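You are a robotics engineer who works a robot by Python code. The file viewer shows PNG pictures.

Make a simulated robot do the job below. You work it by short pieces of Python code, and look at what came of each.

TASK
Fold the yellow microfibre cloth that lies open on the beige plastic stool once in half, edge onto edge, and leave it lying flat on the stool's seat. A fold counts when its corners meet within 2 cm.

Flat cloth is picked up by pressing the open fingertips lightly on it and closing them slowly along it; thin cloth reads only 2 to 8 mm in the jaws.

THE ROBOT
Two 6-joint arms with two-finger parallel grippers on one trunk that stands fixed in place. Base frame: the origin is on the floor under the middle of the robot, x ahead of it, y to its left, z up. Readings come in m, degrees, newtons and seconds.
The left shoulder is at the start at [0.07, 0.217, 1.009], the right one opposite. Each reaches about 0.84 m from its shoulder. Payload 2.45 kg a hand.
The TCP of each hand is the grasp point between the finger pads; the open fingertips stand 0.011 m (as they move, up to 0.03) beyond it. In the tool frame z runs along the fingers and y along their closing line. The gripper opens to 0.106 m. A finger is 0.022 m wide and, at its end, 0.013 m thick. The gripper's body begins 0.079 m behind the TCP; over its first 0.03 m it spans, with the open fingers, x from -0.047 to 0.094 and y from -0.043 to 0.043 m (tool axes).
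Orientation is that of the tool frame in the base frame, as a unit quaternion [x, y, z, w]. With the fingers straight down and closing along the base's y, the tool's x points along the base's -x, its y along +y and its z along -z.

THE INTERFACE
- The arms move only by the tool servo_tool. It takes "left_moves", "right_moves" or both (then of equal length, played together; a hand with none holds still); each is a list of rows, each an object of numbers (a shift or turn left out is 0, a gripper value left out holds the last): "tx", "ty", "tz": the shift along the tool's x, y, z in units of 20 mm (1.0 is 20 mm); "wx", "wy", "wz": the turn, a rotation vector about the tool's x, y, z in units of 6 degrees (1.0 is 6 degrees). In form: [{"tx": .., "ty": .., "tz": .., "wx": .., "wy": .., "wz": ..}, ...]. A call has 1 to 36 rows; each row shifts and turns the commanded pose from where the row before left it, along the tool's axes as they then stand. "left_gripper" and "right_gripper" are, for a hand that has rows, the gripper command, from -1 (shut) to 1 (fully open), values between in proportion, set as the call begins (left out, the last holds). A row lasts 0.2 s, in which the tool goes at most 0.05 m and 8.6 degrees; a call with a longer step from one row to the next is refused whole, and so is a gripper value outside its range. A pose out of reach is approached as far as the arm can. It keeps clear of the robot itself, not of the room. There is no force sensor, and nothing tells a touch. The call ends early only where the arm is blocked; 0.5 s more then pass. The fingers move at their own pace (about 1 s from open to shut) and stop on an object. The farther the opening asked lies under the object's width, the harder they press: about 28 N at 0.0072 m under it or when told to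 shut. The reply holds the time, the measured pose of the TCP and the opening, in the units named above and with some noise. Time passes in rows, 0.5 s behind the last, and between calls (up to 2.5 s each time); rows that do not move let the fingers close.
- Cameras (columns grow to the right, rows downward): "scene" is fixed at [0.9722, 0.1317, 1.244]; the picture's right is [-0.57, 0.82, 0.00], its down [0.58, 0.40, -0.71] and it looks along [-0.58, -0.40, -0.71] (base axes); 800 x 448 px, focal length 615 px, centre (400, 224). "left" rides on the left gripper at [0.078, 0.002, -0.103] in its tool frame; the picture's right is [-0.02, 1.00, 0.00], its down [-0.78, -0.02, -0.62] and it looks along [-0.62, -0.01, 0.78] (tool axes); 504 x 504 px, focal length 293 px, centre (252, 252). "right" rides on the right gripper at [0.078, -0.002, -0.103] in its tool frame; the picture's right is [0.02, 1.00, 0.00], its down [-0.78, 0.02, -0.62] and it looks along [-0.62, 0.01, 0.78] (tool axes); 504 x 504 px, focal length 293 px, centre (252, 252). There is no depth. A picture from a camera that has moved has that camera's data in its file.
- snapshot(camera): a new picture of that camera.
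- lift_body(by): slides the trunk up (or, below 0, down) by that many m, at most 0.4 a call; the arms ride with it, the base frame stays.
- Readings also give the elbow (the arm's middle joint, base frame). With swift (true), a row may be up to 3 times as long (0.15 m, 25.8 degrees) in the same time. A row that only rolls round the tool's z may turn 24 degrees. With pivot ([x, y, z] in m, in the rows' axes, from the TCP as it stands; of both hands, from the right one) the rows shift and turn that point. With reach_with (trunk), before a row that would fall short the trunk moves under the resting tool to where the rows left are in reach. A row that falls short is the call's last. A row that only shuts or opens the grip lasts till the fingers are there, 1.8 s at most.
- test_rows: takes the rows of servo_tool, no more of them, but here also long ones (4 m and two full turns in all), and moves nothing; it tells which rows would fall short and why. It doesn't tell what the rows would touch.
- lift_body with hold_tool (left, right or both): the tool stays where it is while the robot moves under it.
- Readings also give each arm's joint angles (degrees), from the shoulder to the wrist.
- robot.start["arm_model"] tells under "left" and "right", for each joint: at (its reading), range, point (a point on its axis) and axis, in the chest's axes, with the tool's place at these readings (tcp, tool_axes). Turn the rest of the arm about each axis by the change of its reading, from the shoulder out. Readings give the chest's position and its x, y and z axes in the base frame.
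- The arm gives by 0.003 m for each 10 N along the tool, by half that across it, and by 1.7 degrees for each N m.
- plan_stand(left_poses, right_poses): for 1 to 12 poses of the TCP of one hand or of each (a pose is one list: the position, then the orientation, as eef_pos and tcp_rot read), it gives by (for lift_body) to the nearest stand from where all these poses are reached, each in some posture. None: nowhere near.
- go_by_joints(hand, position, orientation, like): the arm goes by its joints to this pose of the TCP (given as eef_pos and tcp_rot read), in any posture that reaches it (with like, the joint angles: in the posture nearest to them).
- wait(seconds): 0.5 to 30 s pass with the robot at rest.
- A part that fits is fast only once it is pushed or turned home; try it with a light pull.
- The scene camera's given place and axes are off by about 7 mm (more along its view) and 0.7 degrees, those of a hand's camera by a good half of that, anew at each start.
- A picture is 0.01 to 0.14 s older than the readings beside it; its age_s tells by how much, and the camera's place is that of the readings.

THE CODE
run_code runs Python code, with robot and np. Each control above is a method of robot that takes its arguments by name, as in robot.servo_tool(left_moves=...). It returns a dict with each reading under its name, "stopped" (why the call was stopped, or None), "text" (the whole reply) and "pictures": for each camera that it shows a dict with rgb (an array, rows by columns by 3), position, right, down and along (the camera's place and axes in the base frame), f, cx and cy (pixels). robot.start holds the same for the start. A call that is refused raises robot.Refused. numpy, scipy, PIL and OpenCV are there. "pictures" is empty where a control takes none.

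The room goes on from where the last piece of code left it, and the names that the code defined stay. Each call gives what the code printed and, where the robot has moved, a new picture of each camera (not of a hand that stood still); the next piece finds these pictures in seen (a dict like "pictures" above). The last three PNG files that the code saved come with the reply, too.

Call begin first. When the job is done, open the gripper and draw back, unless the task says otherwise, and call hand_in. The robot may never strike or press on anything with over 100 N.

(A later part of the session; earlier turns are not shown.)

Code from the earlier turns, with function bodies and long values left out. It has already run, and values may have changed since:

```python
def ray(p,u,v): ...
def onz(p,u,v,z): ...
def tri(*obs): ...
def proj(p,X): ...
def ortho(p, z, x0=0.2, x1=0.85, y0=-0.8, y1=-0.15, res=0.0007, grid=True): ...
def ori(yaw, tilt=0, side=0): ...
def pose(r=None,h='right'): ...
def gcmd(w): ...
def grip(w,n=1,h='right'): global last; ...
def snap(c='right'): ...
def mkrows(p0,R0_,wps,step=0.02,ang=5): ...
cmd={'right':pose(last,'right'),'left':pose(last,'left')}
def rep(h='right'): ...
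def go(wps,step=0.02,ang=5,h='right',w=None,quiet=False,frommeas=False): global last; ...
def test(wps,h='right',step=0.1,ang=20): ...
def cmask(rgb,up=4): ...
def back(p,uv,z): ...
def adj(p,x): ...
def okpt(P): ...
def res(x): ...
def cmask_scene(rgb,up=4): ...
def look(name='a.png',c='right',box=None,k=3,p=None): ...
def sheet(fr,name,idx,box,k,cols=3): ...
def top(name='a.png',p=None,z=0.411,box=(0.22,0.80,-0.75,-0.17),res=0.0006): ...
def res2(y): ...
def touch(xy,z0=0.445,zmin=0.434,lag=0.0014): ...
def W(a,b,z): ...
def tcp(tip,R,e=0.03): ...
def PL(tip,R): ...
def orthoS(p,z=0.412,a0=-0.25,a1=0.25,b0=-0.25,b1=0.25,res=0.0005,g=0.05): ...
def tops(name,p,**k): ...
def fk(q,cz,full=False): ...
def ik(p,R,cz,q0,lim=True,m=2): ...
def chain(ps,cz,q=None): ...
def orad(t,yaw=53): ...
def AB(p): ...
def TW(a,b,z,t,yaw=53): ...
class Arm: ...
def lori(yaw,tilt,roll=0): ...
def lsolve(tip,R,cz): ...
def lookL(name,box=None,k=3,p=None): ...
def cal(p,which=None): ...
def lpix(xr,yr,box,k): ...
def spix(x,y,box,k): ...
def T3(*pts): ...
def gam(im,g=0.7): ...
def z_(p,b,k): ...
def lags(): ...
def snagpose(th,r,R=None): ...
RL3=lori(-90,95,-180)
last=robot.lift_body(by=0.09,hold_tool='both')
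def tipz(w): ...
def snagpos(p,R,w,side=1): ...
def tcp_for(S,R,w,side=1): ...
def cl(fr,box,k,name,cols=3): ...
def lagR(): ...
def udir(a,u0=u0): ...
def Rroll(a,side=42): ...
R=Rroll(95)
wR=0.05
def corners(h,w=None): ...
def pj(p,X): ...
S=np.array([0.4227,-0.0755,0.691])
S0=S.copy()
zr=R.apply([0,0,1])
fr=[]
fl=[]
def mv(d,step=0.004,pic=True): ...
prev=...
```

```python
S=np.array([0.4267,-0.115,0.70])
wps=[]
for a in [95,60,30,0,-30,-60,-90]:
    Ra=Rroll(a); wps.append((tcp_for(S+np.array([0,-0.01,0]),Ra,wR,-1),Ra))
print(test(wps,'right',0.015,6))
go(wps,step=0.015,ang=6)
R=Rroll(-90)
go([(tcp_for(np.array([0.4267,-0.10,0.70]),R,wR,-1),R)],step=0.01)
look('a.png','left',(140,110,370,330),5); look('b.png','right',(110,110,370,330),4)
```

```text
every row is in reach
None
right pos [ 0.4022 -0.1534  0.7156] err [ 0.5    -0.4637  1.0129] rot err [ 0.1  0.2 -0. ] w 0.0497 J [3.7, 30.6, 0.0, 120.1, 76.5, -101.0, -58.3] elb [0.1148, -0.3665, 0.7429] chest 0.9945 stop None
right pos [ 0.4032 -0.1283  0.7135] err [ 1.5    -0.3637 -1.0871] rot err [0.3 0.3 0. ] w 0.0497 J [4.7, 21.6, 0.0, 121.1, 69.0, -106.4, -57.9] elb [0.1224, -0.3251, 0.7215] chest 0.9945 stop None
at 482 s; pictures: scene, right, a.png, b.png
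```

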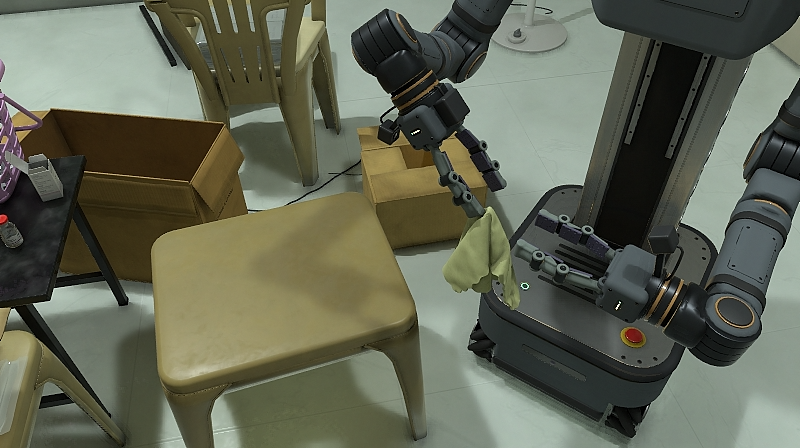

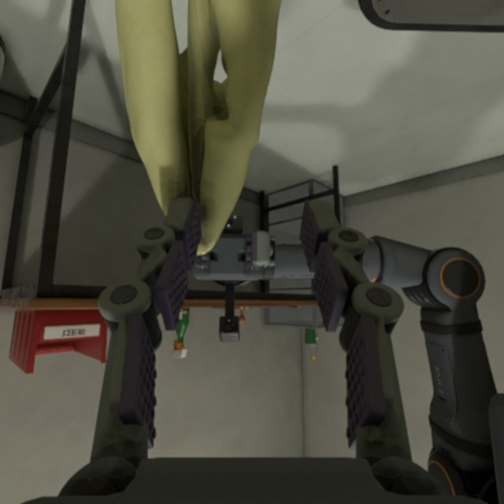

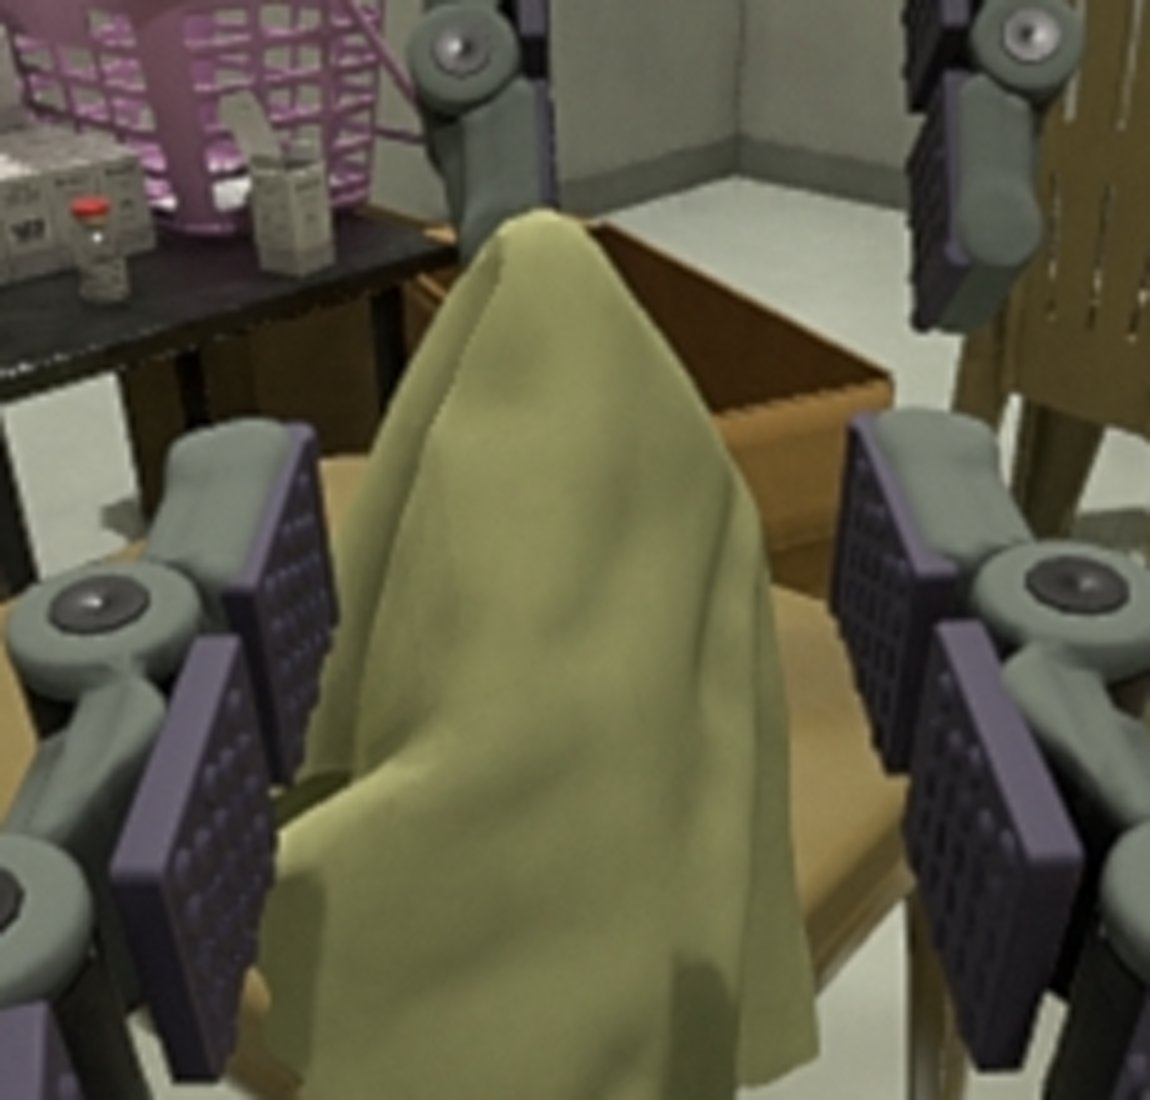

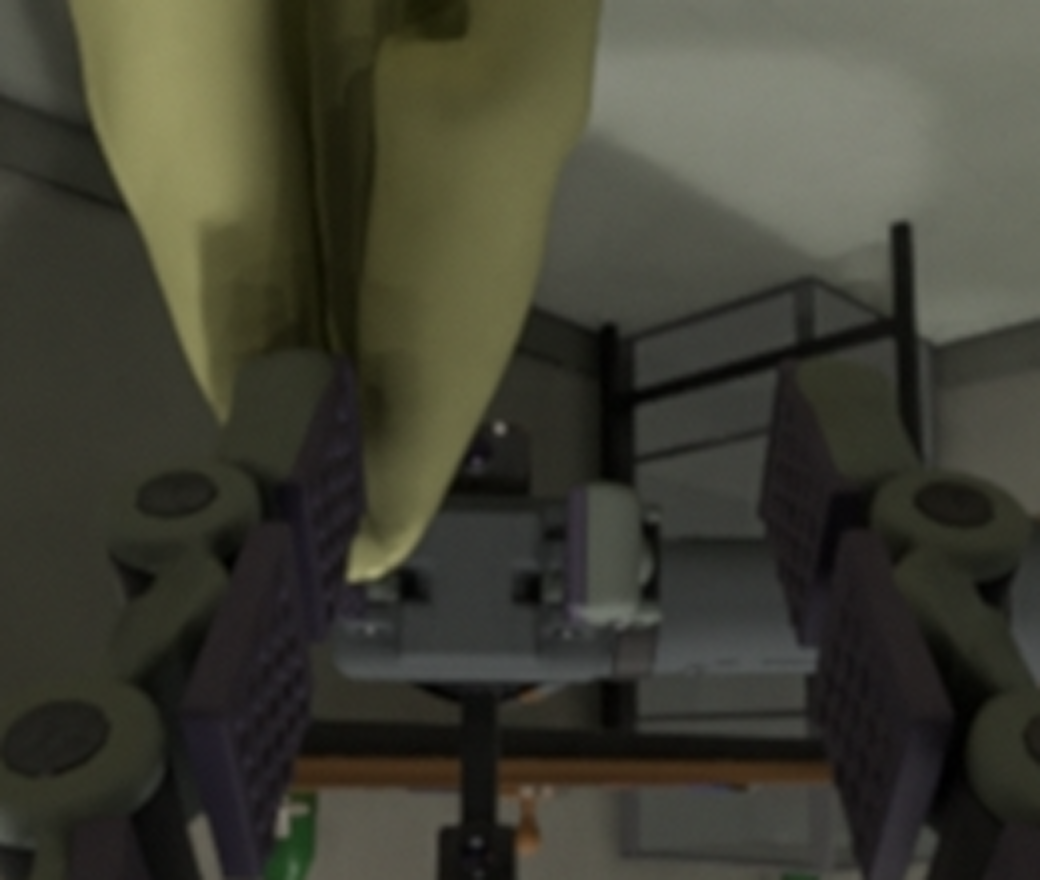

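```python
go([(np.array([0.4267,-0.05,0.69]),RL3)],step=0.01,h='left',w=0.04)
R=Rroll(-85)
fl=[]
for S in [np.array([0.4227,-0.088,0.693]),np.array([0.4227,-0.079,0.690])]:
    go([(tcp_for(S,R,wR,-1),R)],step=0.005); fl.append(snap('left')['rgb'])
cl(fl,(160,130,380,290),3.3,'a.png',2); look('b.png','scene',(440,150,600,310),6); look('c.png','right',(110,130,370,330),4)
```

```text
left pos [ 0.426  -0.0479  0.6924] err [-0.7  2.1  2.4] rot err [-0.   0.5 -0.1] w 0.0397 J [0.4, -8.5, 0.0, 90.0, 86.6, -90.0, 90.8] elb [0.1011, 0.1747, 0.6994] chest 0.9945 stop None
right pos [ 0.3985 -0.1135  0.7076] err [ 1.6636  0.7859 -1.4731] rot err [0.2 0.2 0.2] w 0.0497 J [3.6, 17.0, 0.0, 122.2, 64.7, -108.1, -53.8] elb [0.1137, -0.303, 0.7086] chest 0.9945 stop None
right pos [ 0.3986 -0.106   0.7043] err [ 1.7636 -0.7141 -1.7731] rot err [0.3 0.1 0.2] w 0.0497 J [3.5, 13.2, 0.0, 122.2, 61.1, -109.9, -54.8] elb [0.1168, -0.2864, 0.7064] chest 0.9945 stop None
at 489 s; pictures: scene, right, left, a.png, b.png, c.png
```

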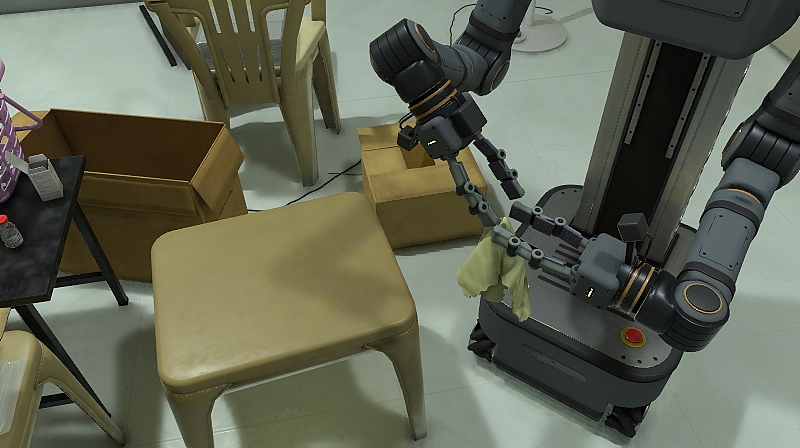

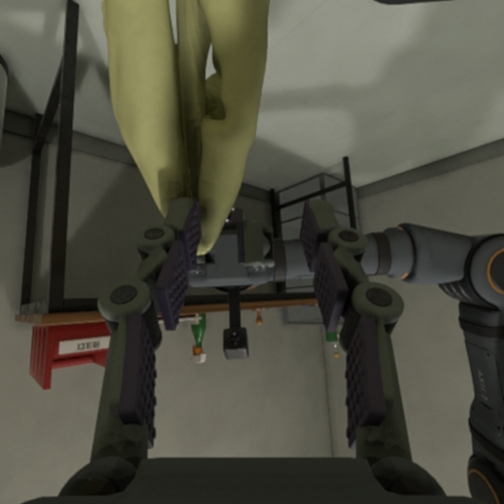

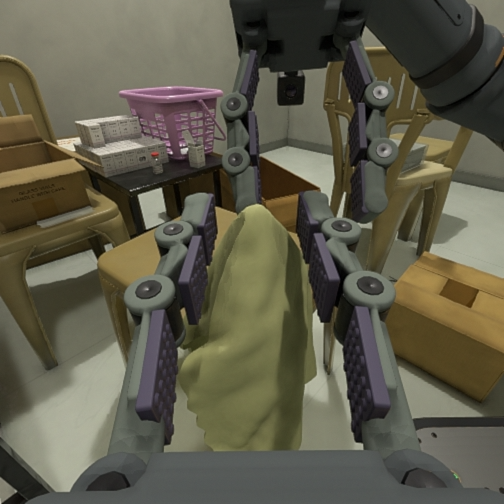

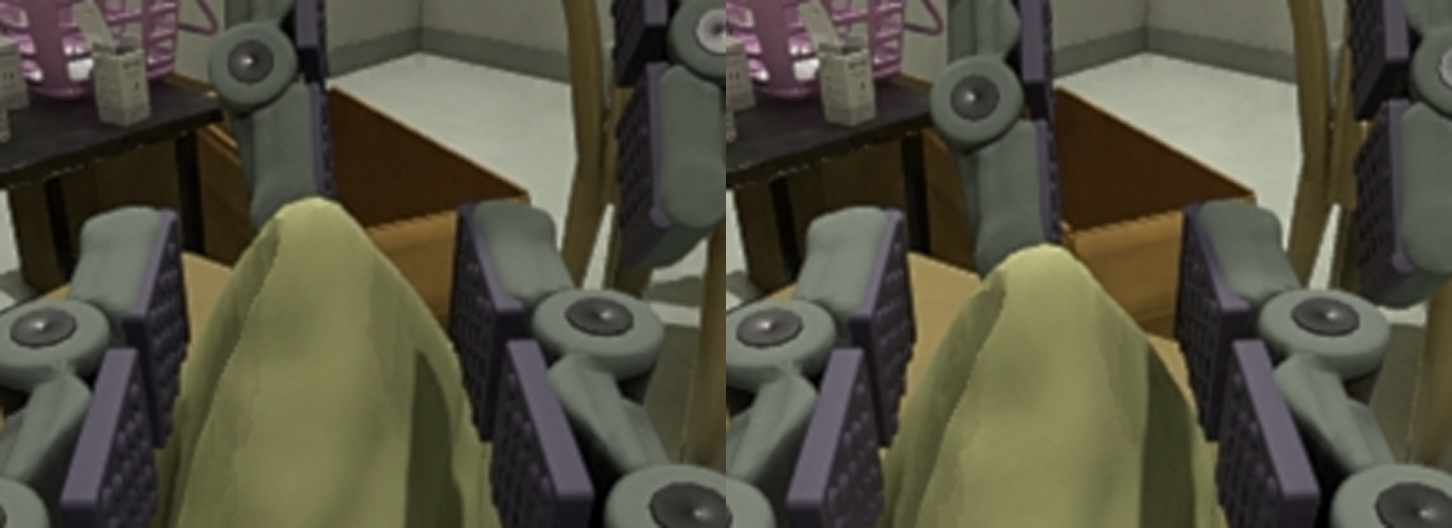

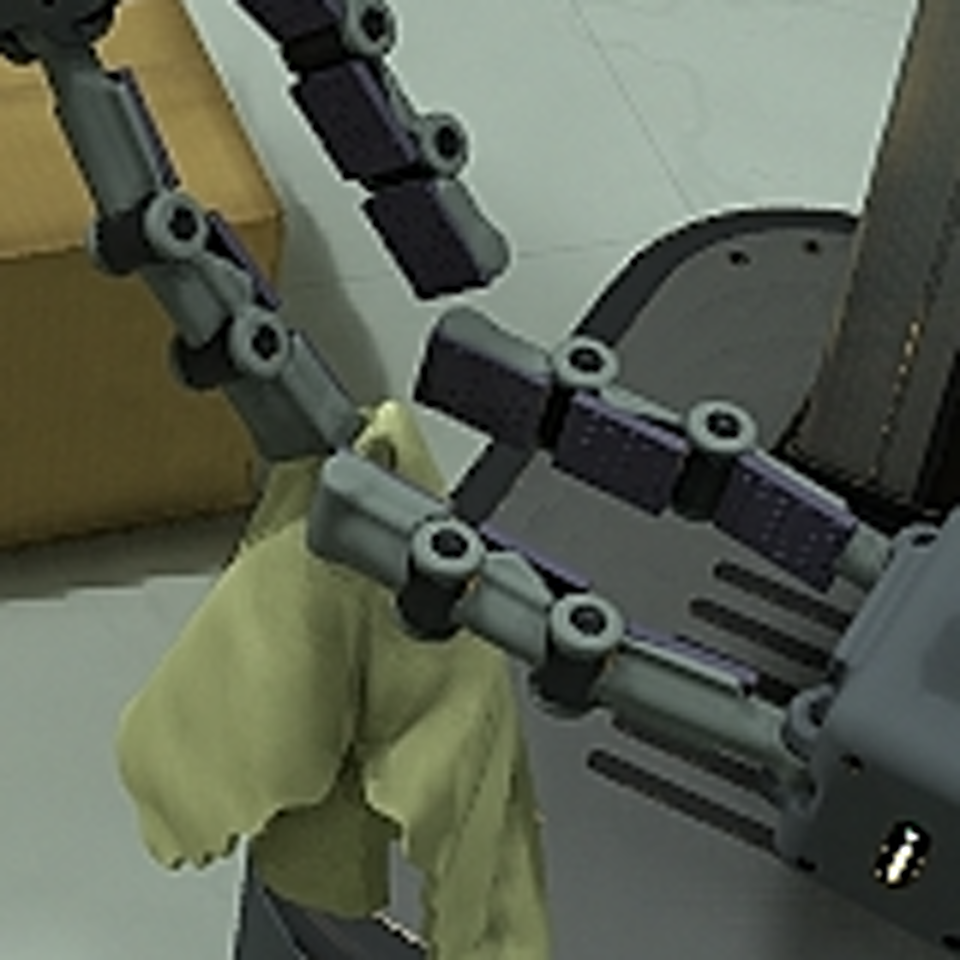

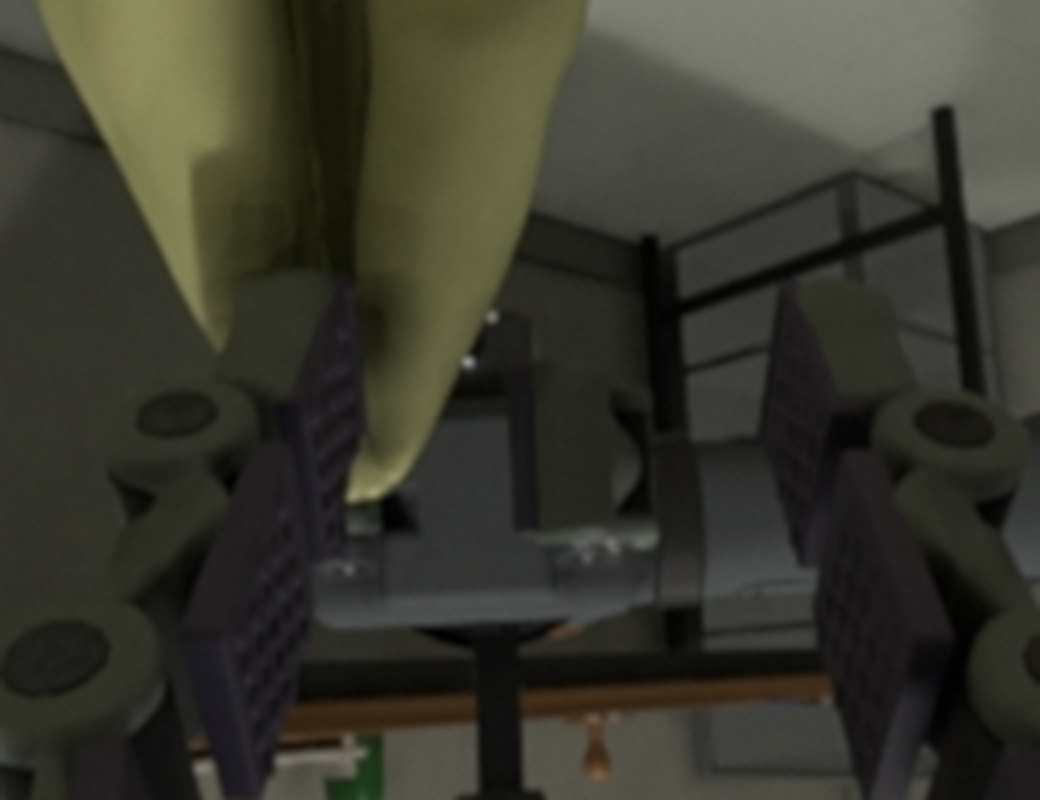

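```python
S=np.array([0.4222,-0.0748,0.6945])
go([(tcp_for(S,R,wR,-1),R)],step=0.005)
L0=pose(last,'left')[0].copy()
fs=[snap('scene')['rgb']];fl=[snap('left')['rgb']]
for w in [0.03,0.02,0.012,0.0]:
    grip(w,2,'left'); print(last['left_gripper_width'],lags())
    if w in (0.02,0.012,0.0): fs.append(snap('scene')['rgb']);fl.append(snap('left')['rgb'])
cl(fs,(450,180,560,280),6,'b.png',2); cl(fl,(160,130,380,290),3.3,'a.png',2)
```

```text
right pos [ 0.3982 -0.1006  0.7101] err [ 1.8636  0.4859 -0.4731] rot err [ 0.4  0.1 -0.1] w 0.0497 J [4.0, 11.7, 0.0, 122.7, 60.1, -111.2, -54.4] elb [0.1191, -0.2764, 0.7064] chest 0.9945 stop None
0.0294 (array([-1.9, -0.5,  0.4]), array([-0.1, -1.1, -0.6]))
0.0196 (array([-1.9, -0.5,  0.4]), array([-1.2, -0.7, -1.5]))
0.0106 (array([-1.7, -0.1,  0.4]), array([-1.6, -0.2, -1.5]))
0.0075 (array([-1.9,  0. ,  0.2]), array([ 1. , -0.2, -0.5]))
at 506 s; pictures: scene, right, left, b.png, a.png
```

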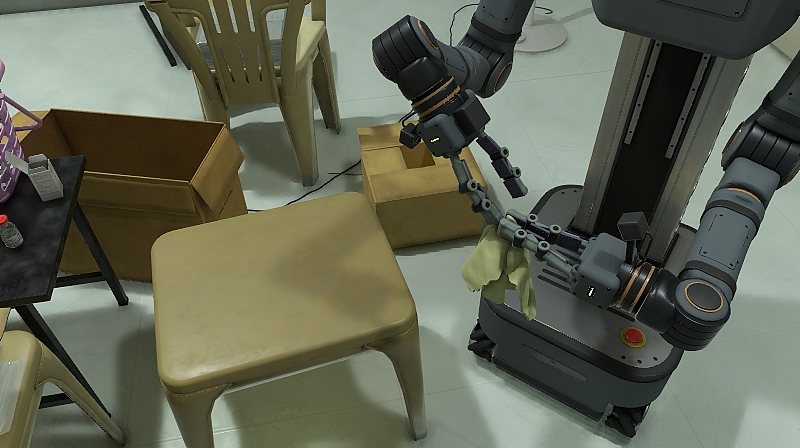

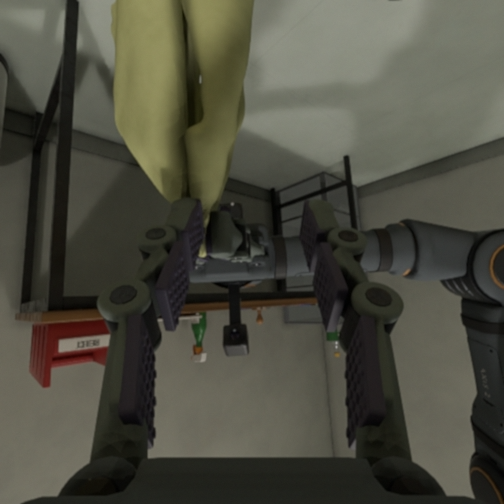

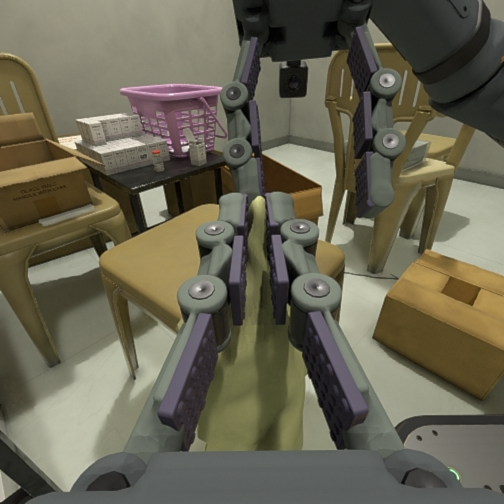

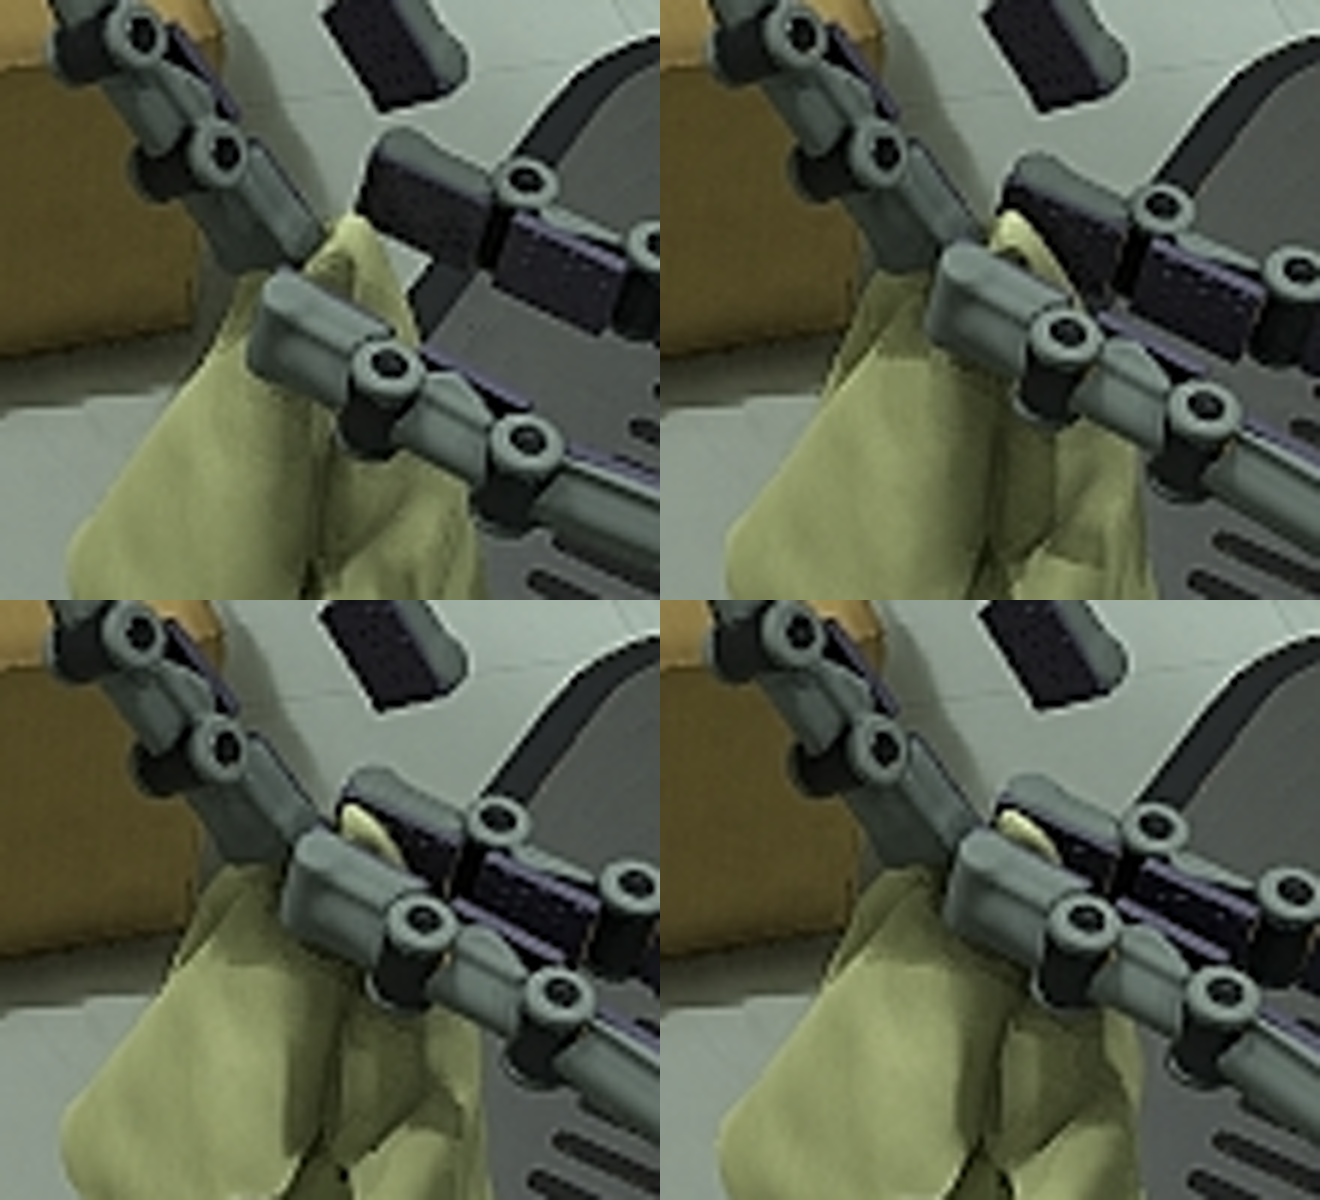

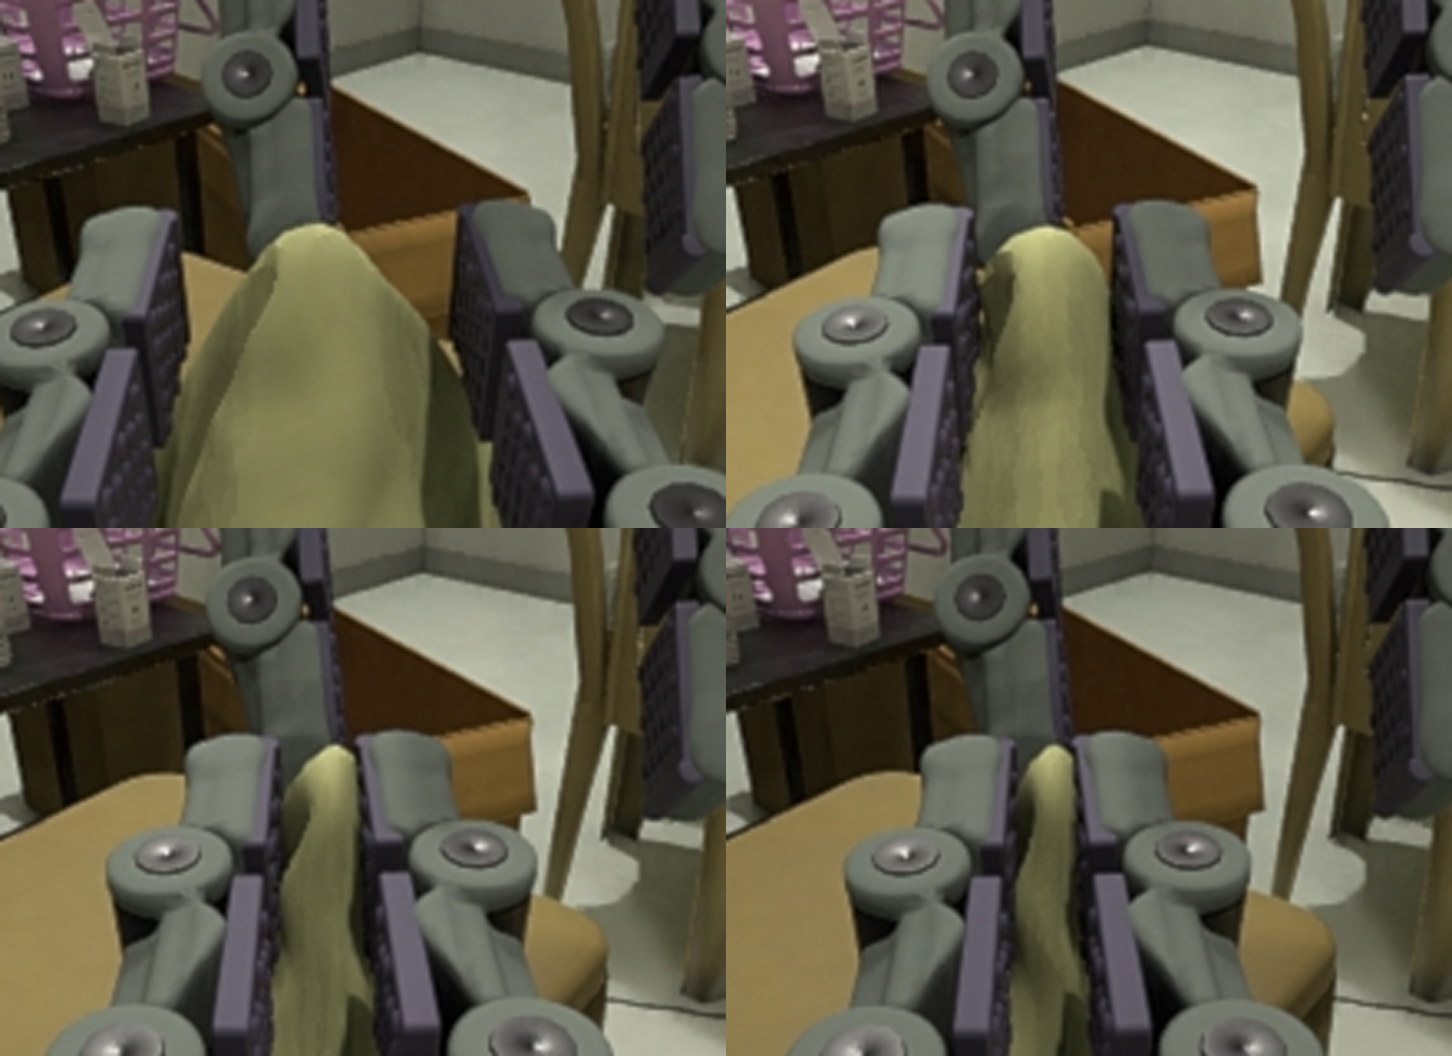

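```python
S0=S.copy(); zr=R.apply([0,0,1])
fr=[];fl=[]
def mv(d,step=0.004,pic=True):
    go([(tcp_for(S0+np.array(d),R,wR,-1),R)],step=step,quiet=True)
    print((np.array(d)*1000).round(1),round(np.linalg.norm(lagR()),1),lags(),last['left_gripper_width'],last['right_gripper_width'],last['stopped'])
    if pic: fr.append(snap('scene')['rgb']);fl.append(snap('left')['rgb'])
    return np.linalg.norm(lagR())
for d in [(0.008,-0.004,0.002),(-0.008,-0.004,0.002)]: mv(d)
prev=0
for k in np.arange(0.008,0.036,0.005):
    l=mv(-zr*k)
    if l<prev-2.5 or l>9.5: break
    prev=l
cl(fr,(450,170,550,270),4.8,'b.png',3); cl(fl,(180,130,360,270),2.7,'a.png',3)
```

```text
[ 8. -4.  2.] 3.6 (array([-1.9, -1.4,  2.8]), array([ 1.4, -2.7,  0.2])) 0.0069 0.0493 None
[-8. -4.  2.] 3.5 (array([-3.5,  0.1,  0.6]), array([-4.9, -3.5,  0.3])) 0.0057 0.0512 None
[ 0.  -5.4  5.9] 3.7 (array([0.3, 0.1, 3.7]), array([-1.6, -3.6,  2.3])) 0.0054 0.0497 None
[ 0.  -8.7  9.7] 4.7 (array([-0.5, -2.3,  4.1]), array([-0.7, -3.8,  2.7])) 0.0054 0.0497 None
[  0.  -12.   13.4] 6.0 (array([-0.5, -2.8,  5.2]), array([-1.6, -5.8,  4.9])) 0.0054 0.0497 None
[  0.  -15.4  17.1] 7.4 (array([ 0.1, -3.7,  6.5]), array([-1.1, -8. ,  8.2])) 0.0056 0.0497 None
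[  0.  -18.7  20.8] 6.0 (array([ 0.2, -2.6,  5.4]), array([-0.9, -7.9,  8.4])) 0.0052 0.0497 None
[  0.  -22.1  24.5] 7.7 (array([ 0.1, -3.6,  6.8]), array([-0.7, -7.7,  7.7])) 0.0052 0.0492 None
at 516 s; pictures: scene, right, left, b.png, a.png
```

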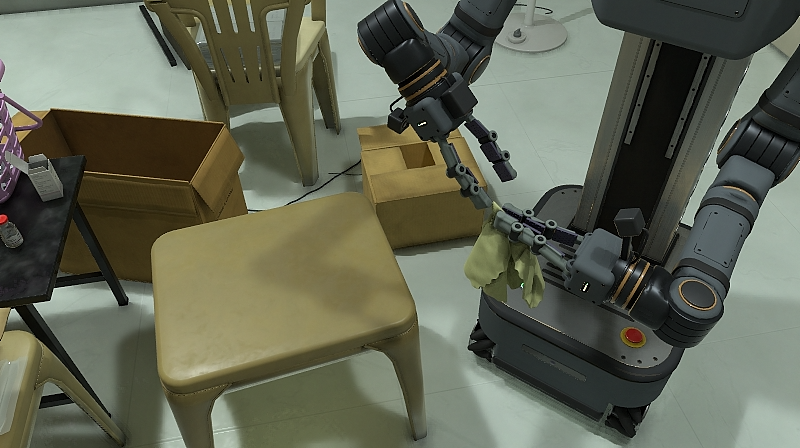

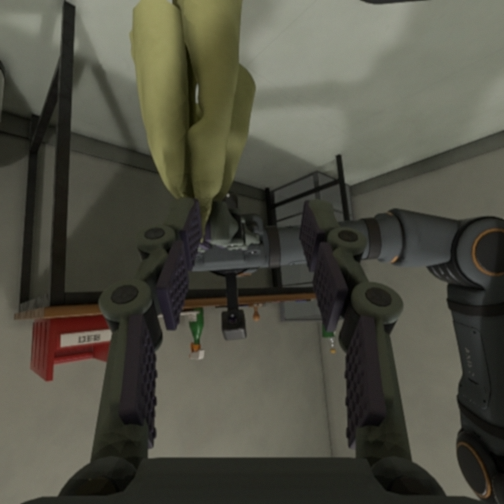

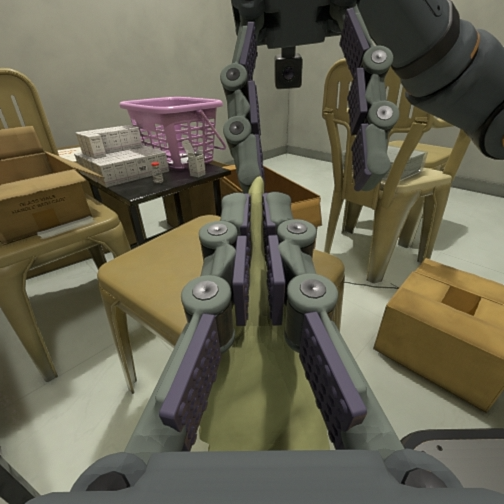

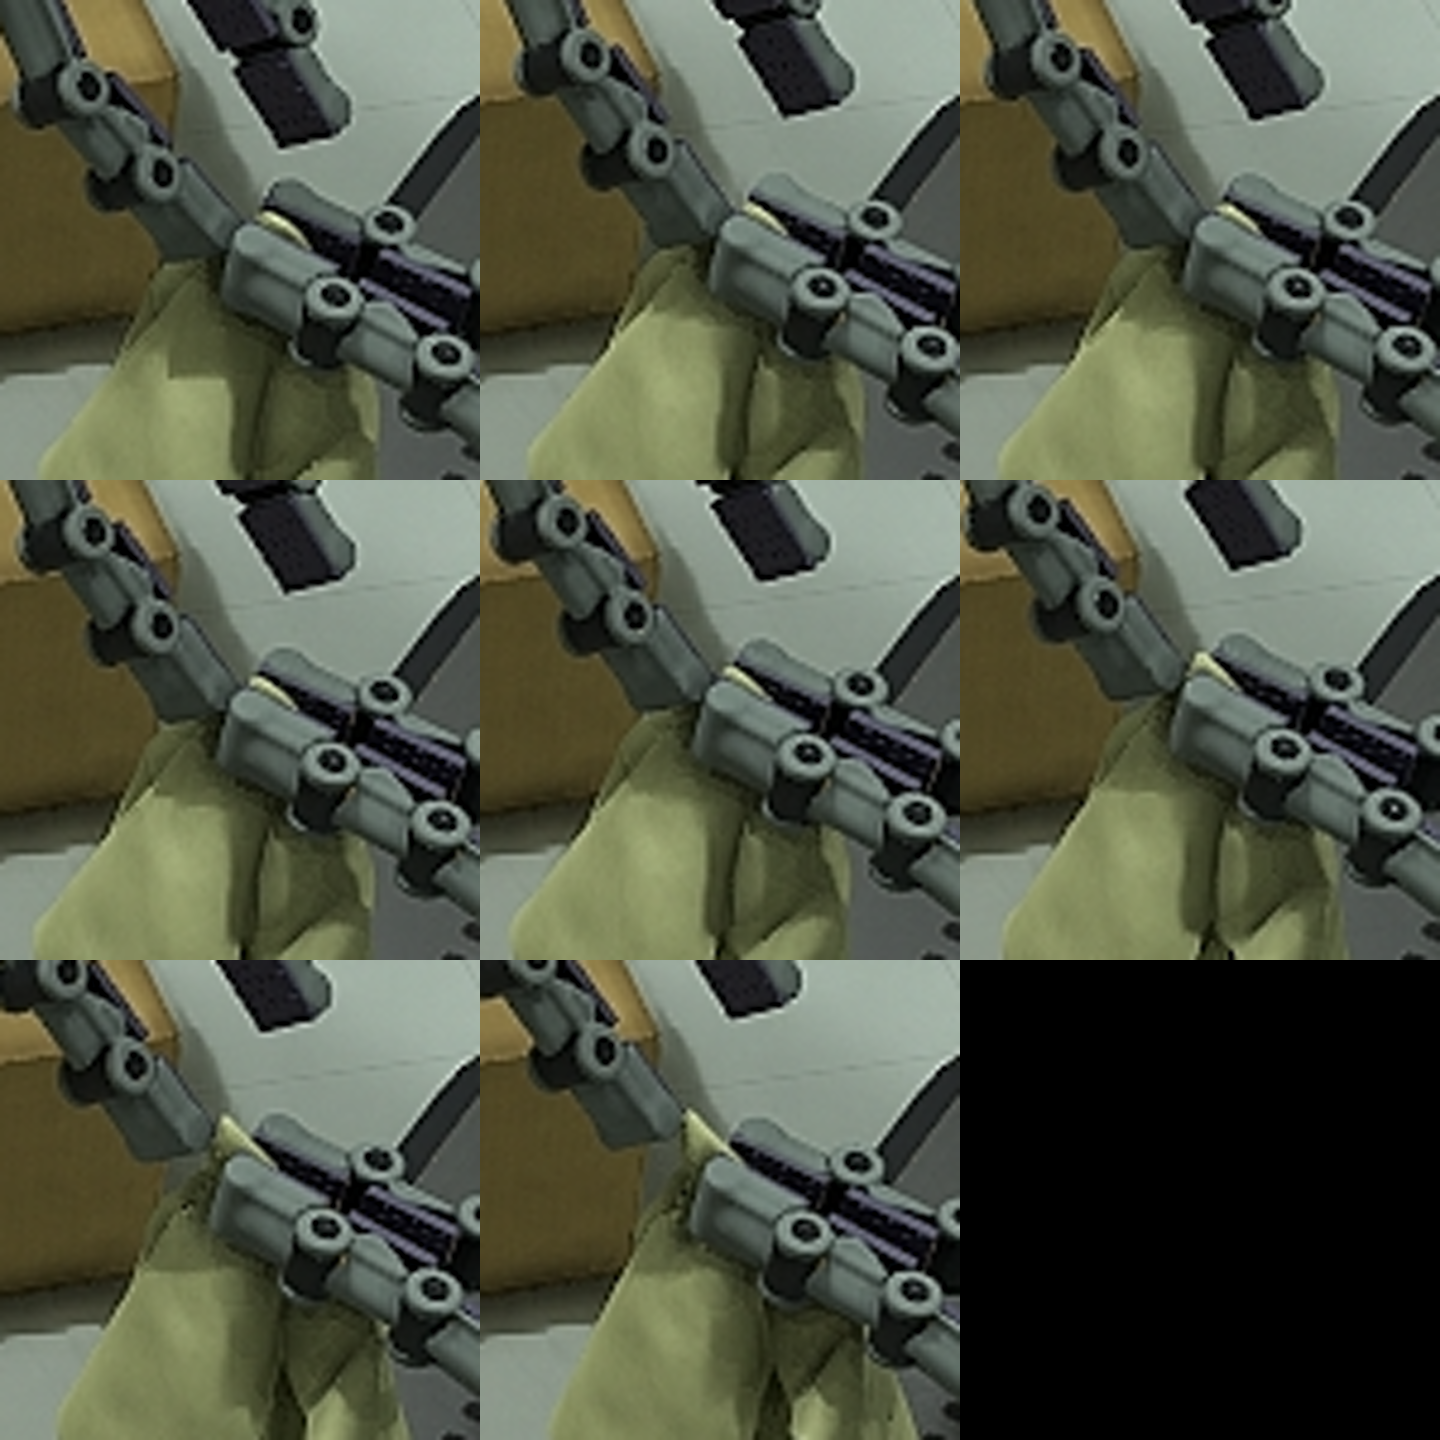

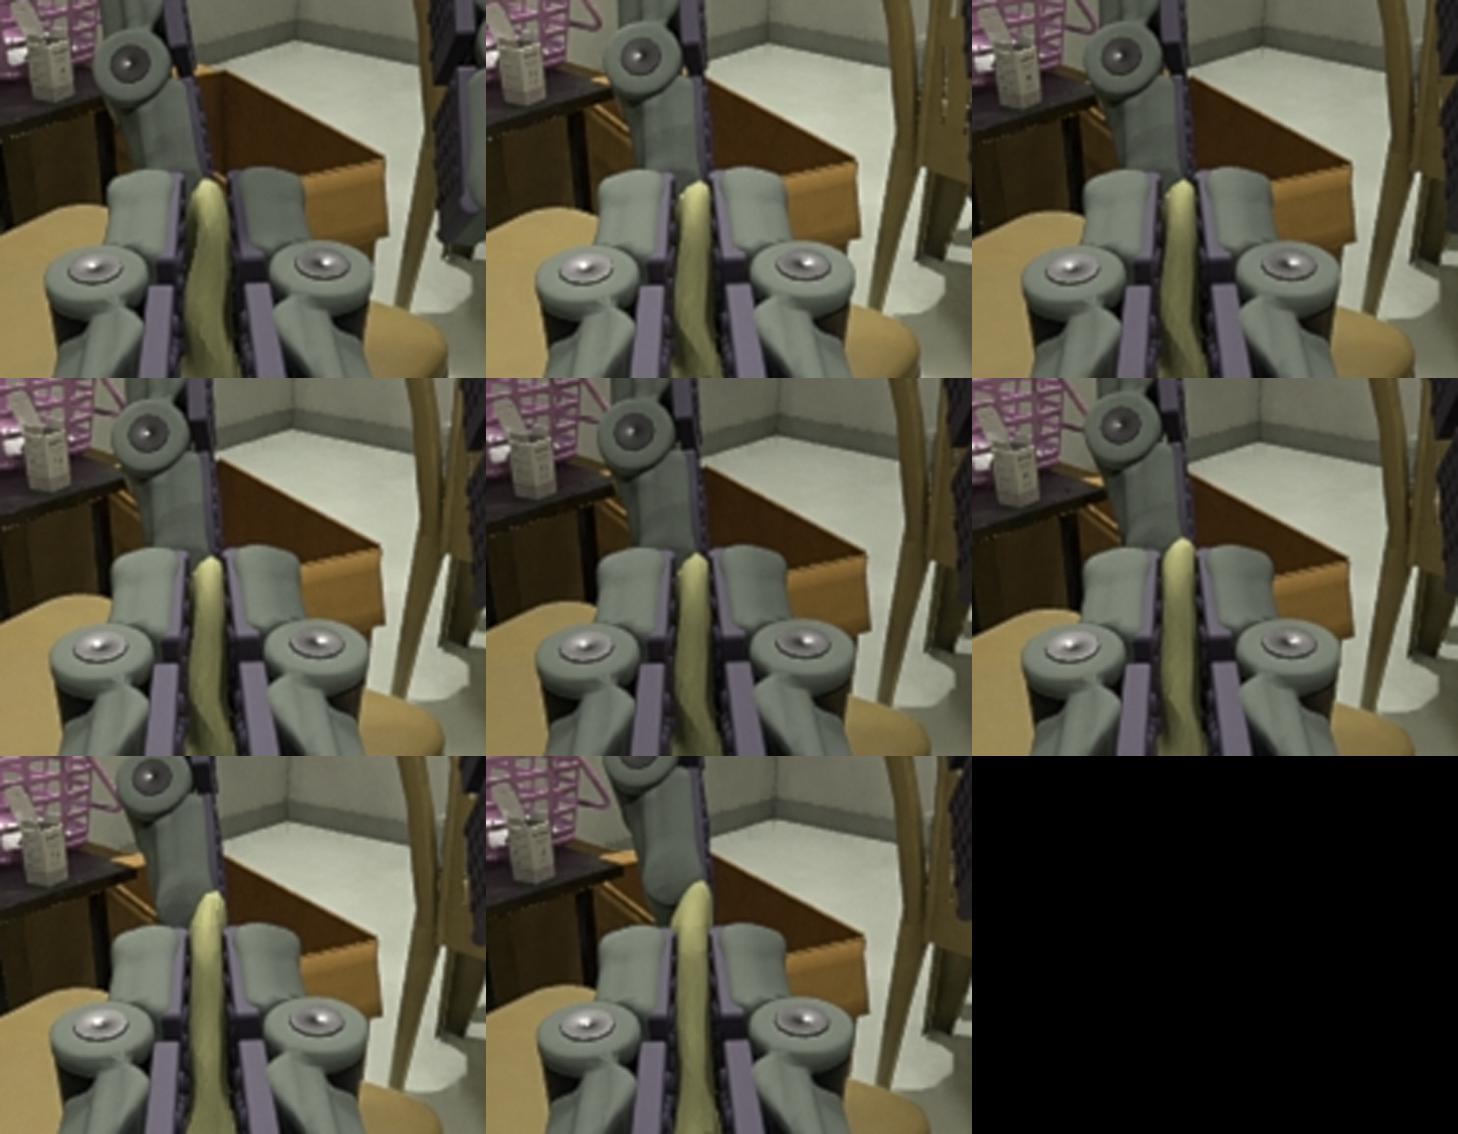

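```python
fr=[];fl=[]
base=-zr*0.022
for d in [base,base+[0.010,0,0],base+[-0.011,0,0],base]: mv(d,pic=False)
N2=np.array([0.4222,-0.072,0.689])
def polar(el,L): return N2+L*np.array([0,-np.cos(np.radians(el)),np.sin(np.radians(el))])-S0
L=0.027; prev=0
for el in [35,20,5,-10,-25]:
    l=mv(polar(el,L))
    if l<3.5: L+=0.002
    if l>7: L-=0.002
cl(fr,(450,175,550,275),4.8,'b.png',3); cl(fl,(180,130,360,270),2.7,'a.png',3)
```

```text
[  0.  -14.7  16.3] 1.9 (array([-0.2, -0.4,  1.8]), array([-0.1, -3.7,  3.3])) 0.0052 0.0497 None
[ 10.  -14.7  16.3] 3.3 (array([ 0.2, -1.4,  2.9]), array([ 1.3, -3.6,  2.8])) 0.0052 0.0488 None
[-11.  -14.7  16.3] 4.8 (array([-3.2, -0.5,  3.6]), array([-2.5, -3.7,  2.6])) 0.0052 0.0507 None
[  0.  -14.7  16.3] 3.0 (array([-0.9, -0.2,  2.8]), array([ 0.1, -3.3,  2.7])) 0.0045 0.0496 None
[  0.  -19.3  10. ] 3.1 (array([ 0.2, -2.7,  1.5]), array([-0.6, -3.3,  2.3])) 0.0045 0.0491 None
[  0.  -24.5   4.4] 3.0 (array([ 0.2, -2.8, -0.9]), array([-0.7, -5.6, -0.3])) 0.0045 0.0491 None
[  0.  -28.1  -2.8] 2.9 (array([ 0.9, -2.7,  0.4]), array([-0.1, -6.1, -1. ])) 0.0045 0.0491 None
[  0.  -29.7 -11.2] 1.9 (array([-0.1,  1.7,  0.7]), array([ 0. , -0.8, -0.9])) 0.0045 0.0493 None
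[  0.  -28.9 -20.3] 0.4 (array([-0.4, -0.2, -0.1]), array([ 0. , -0.9, -0.8])) 0.0045 0.0493 None
at 529 s; pictures: scene, right, left, b.png, a.png
```

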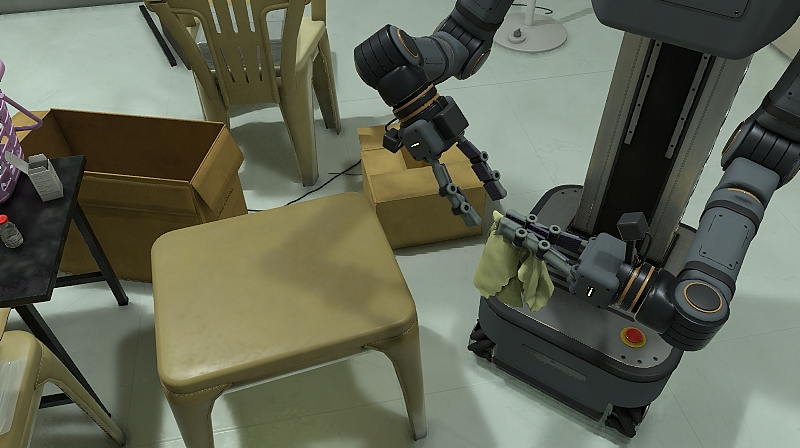

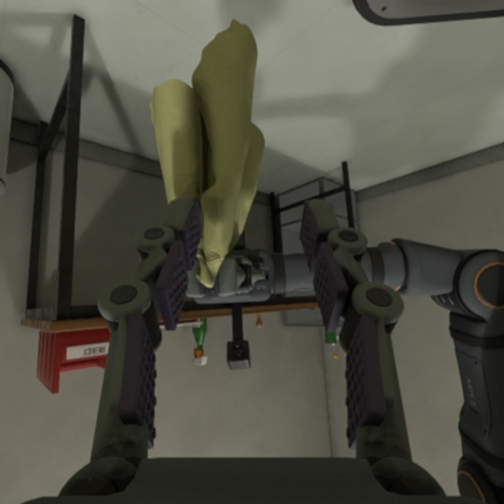

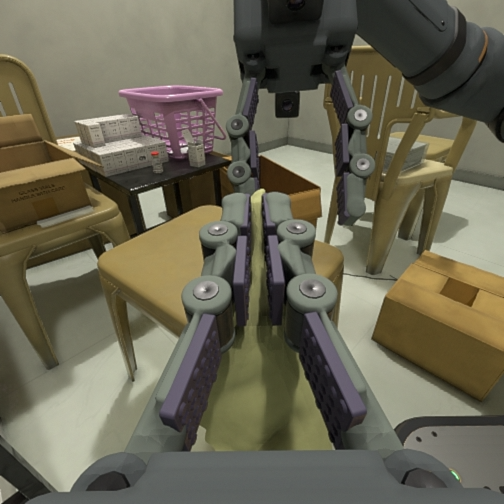

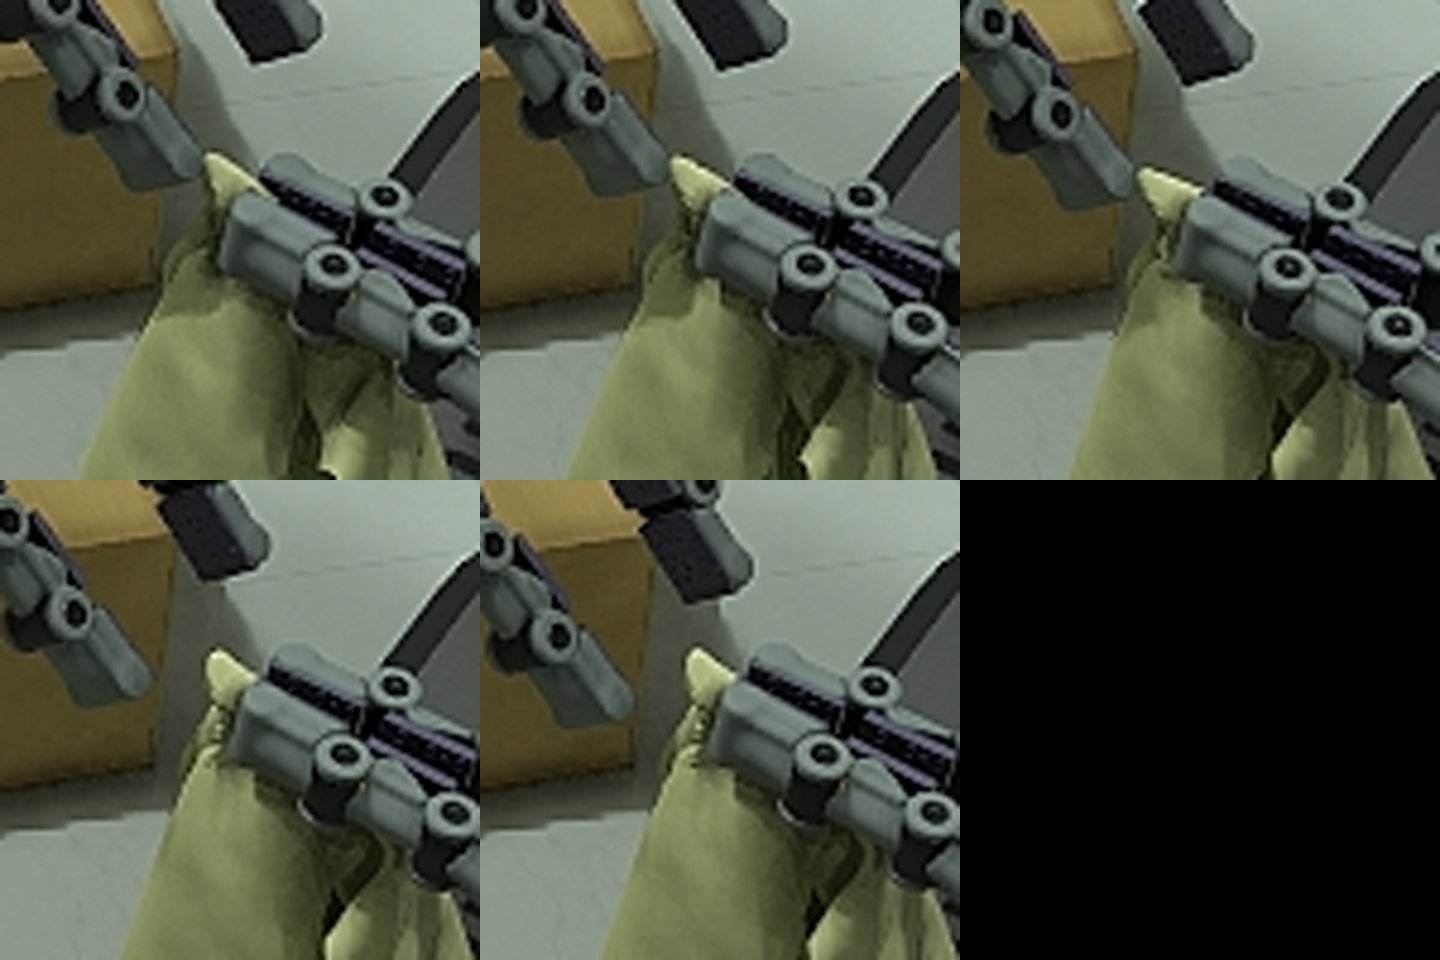

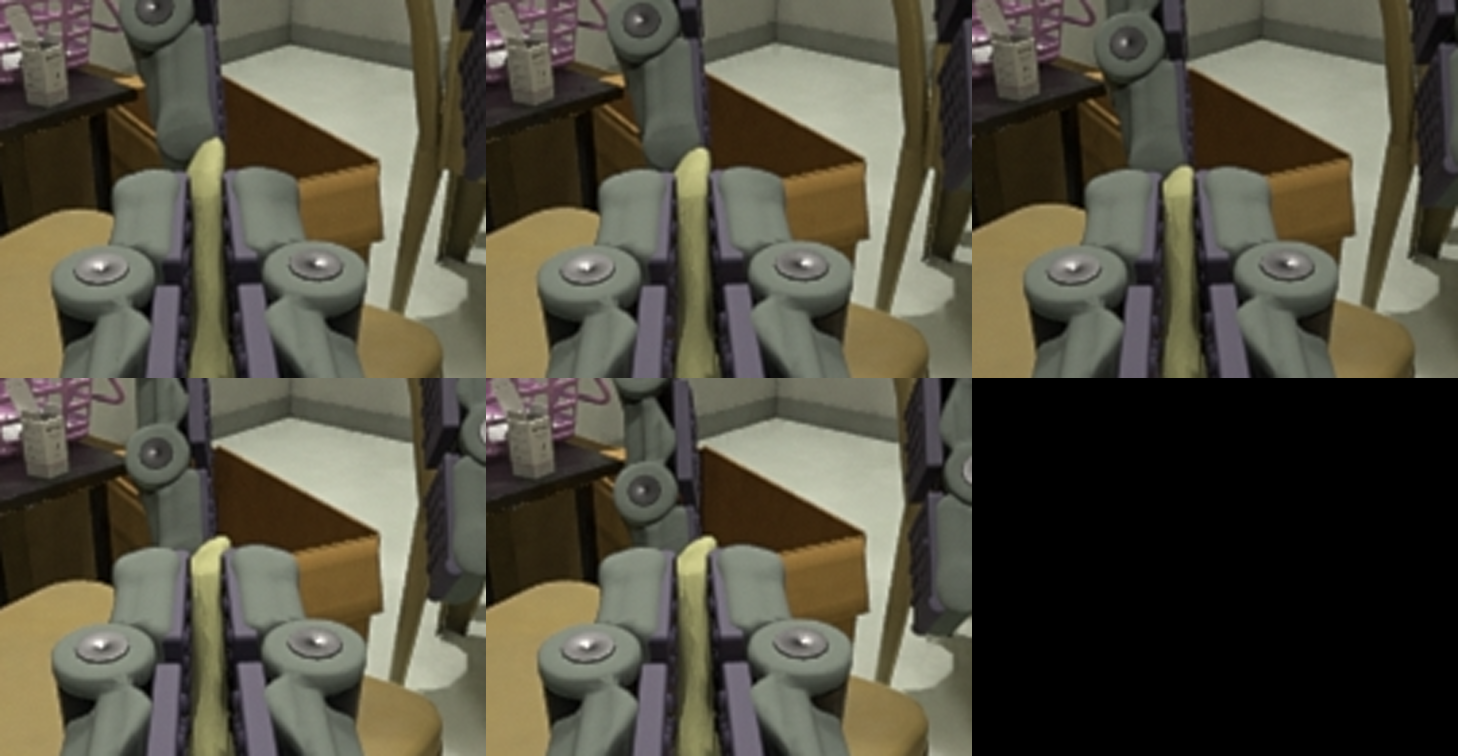

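```python
p0=cmd['right'][0]
R=Rroll(-90)
go([(p0+np.array([0.0,-0.05,0.0]),R),(np.array([0.42,-0.24,0.66]),R)],step=0.015)
pa=look('a.png','right',(80,0,420,340),3.5); ps=look('b.png','scene',(430,170,610,340),6); pl_=look('c.png','left',(130,150,380,460),3.5)
print(last['text'])
```

```text
right pos [ 0.4205 -0.241   0.6589] err [ 0.5 -1.  -1.1] rot err [0.4 0.4 0.1] w 0.0493 J [0.6, 43.5, 0.0, 104.6, 86.2, -91.8, -75.1] elb [0.1032, -0.424, 0.7779] chest 0.9945 stop None
clock: 531.1
left_eef_pos: [0.426, -0.049, 0.6917]
left_tcp_rot: [0.479, -0.477, 0.52, 0.522]
left_gripper_width: 0.0045
left_joint angles: [0.3, -8.6, 0.0, 90.3, 86.3, -90.0, 90.8]
left_elbow: [0.1031, 0.1702, 0.7004]
right_eef_pos: [0.4205, -0.241, 0.6589]
right_tcp_rot: [-0.659, 0.659, 0.258, 0.253]
right_gripper_width: 0.0493
right_joint angles: [0.6, 43.5, 0.0, 104.6, 86.2, -91.8, -75.1]
right_elbow: [0.1032, -0.424, 0.7779]
right joints allow a turn about the tool's z of: [240.0, -90.0]
trunk travel left (down, up): [-0.468, 0.472]
chest position: [0.0032, -0.0013, 0.9945]
chest axes: [[1.0, 0.0, -0.0022], [0.0, 1.0, 0.0011], [0.0022, -0.0011, 1.0]]
at 531 s; pictures: scene, right, a.png, b.png, c.png
```

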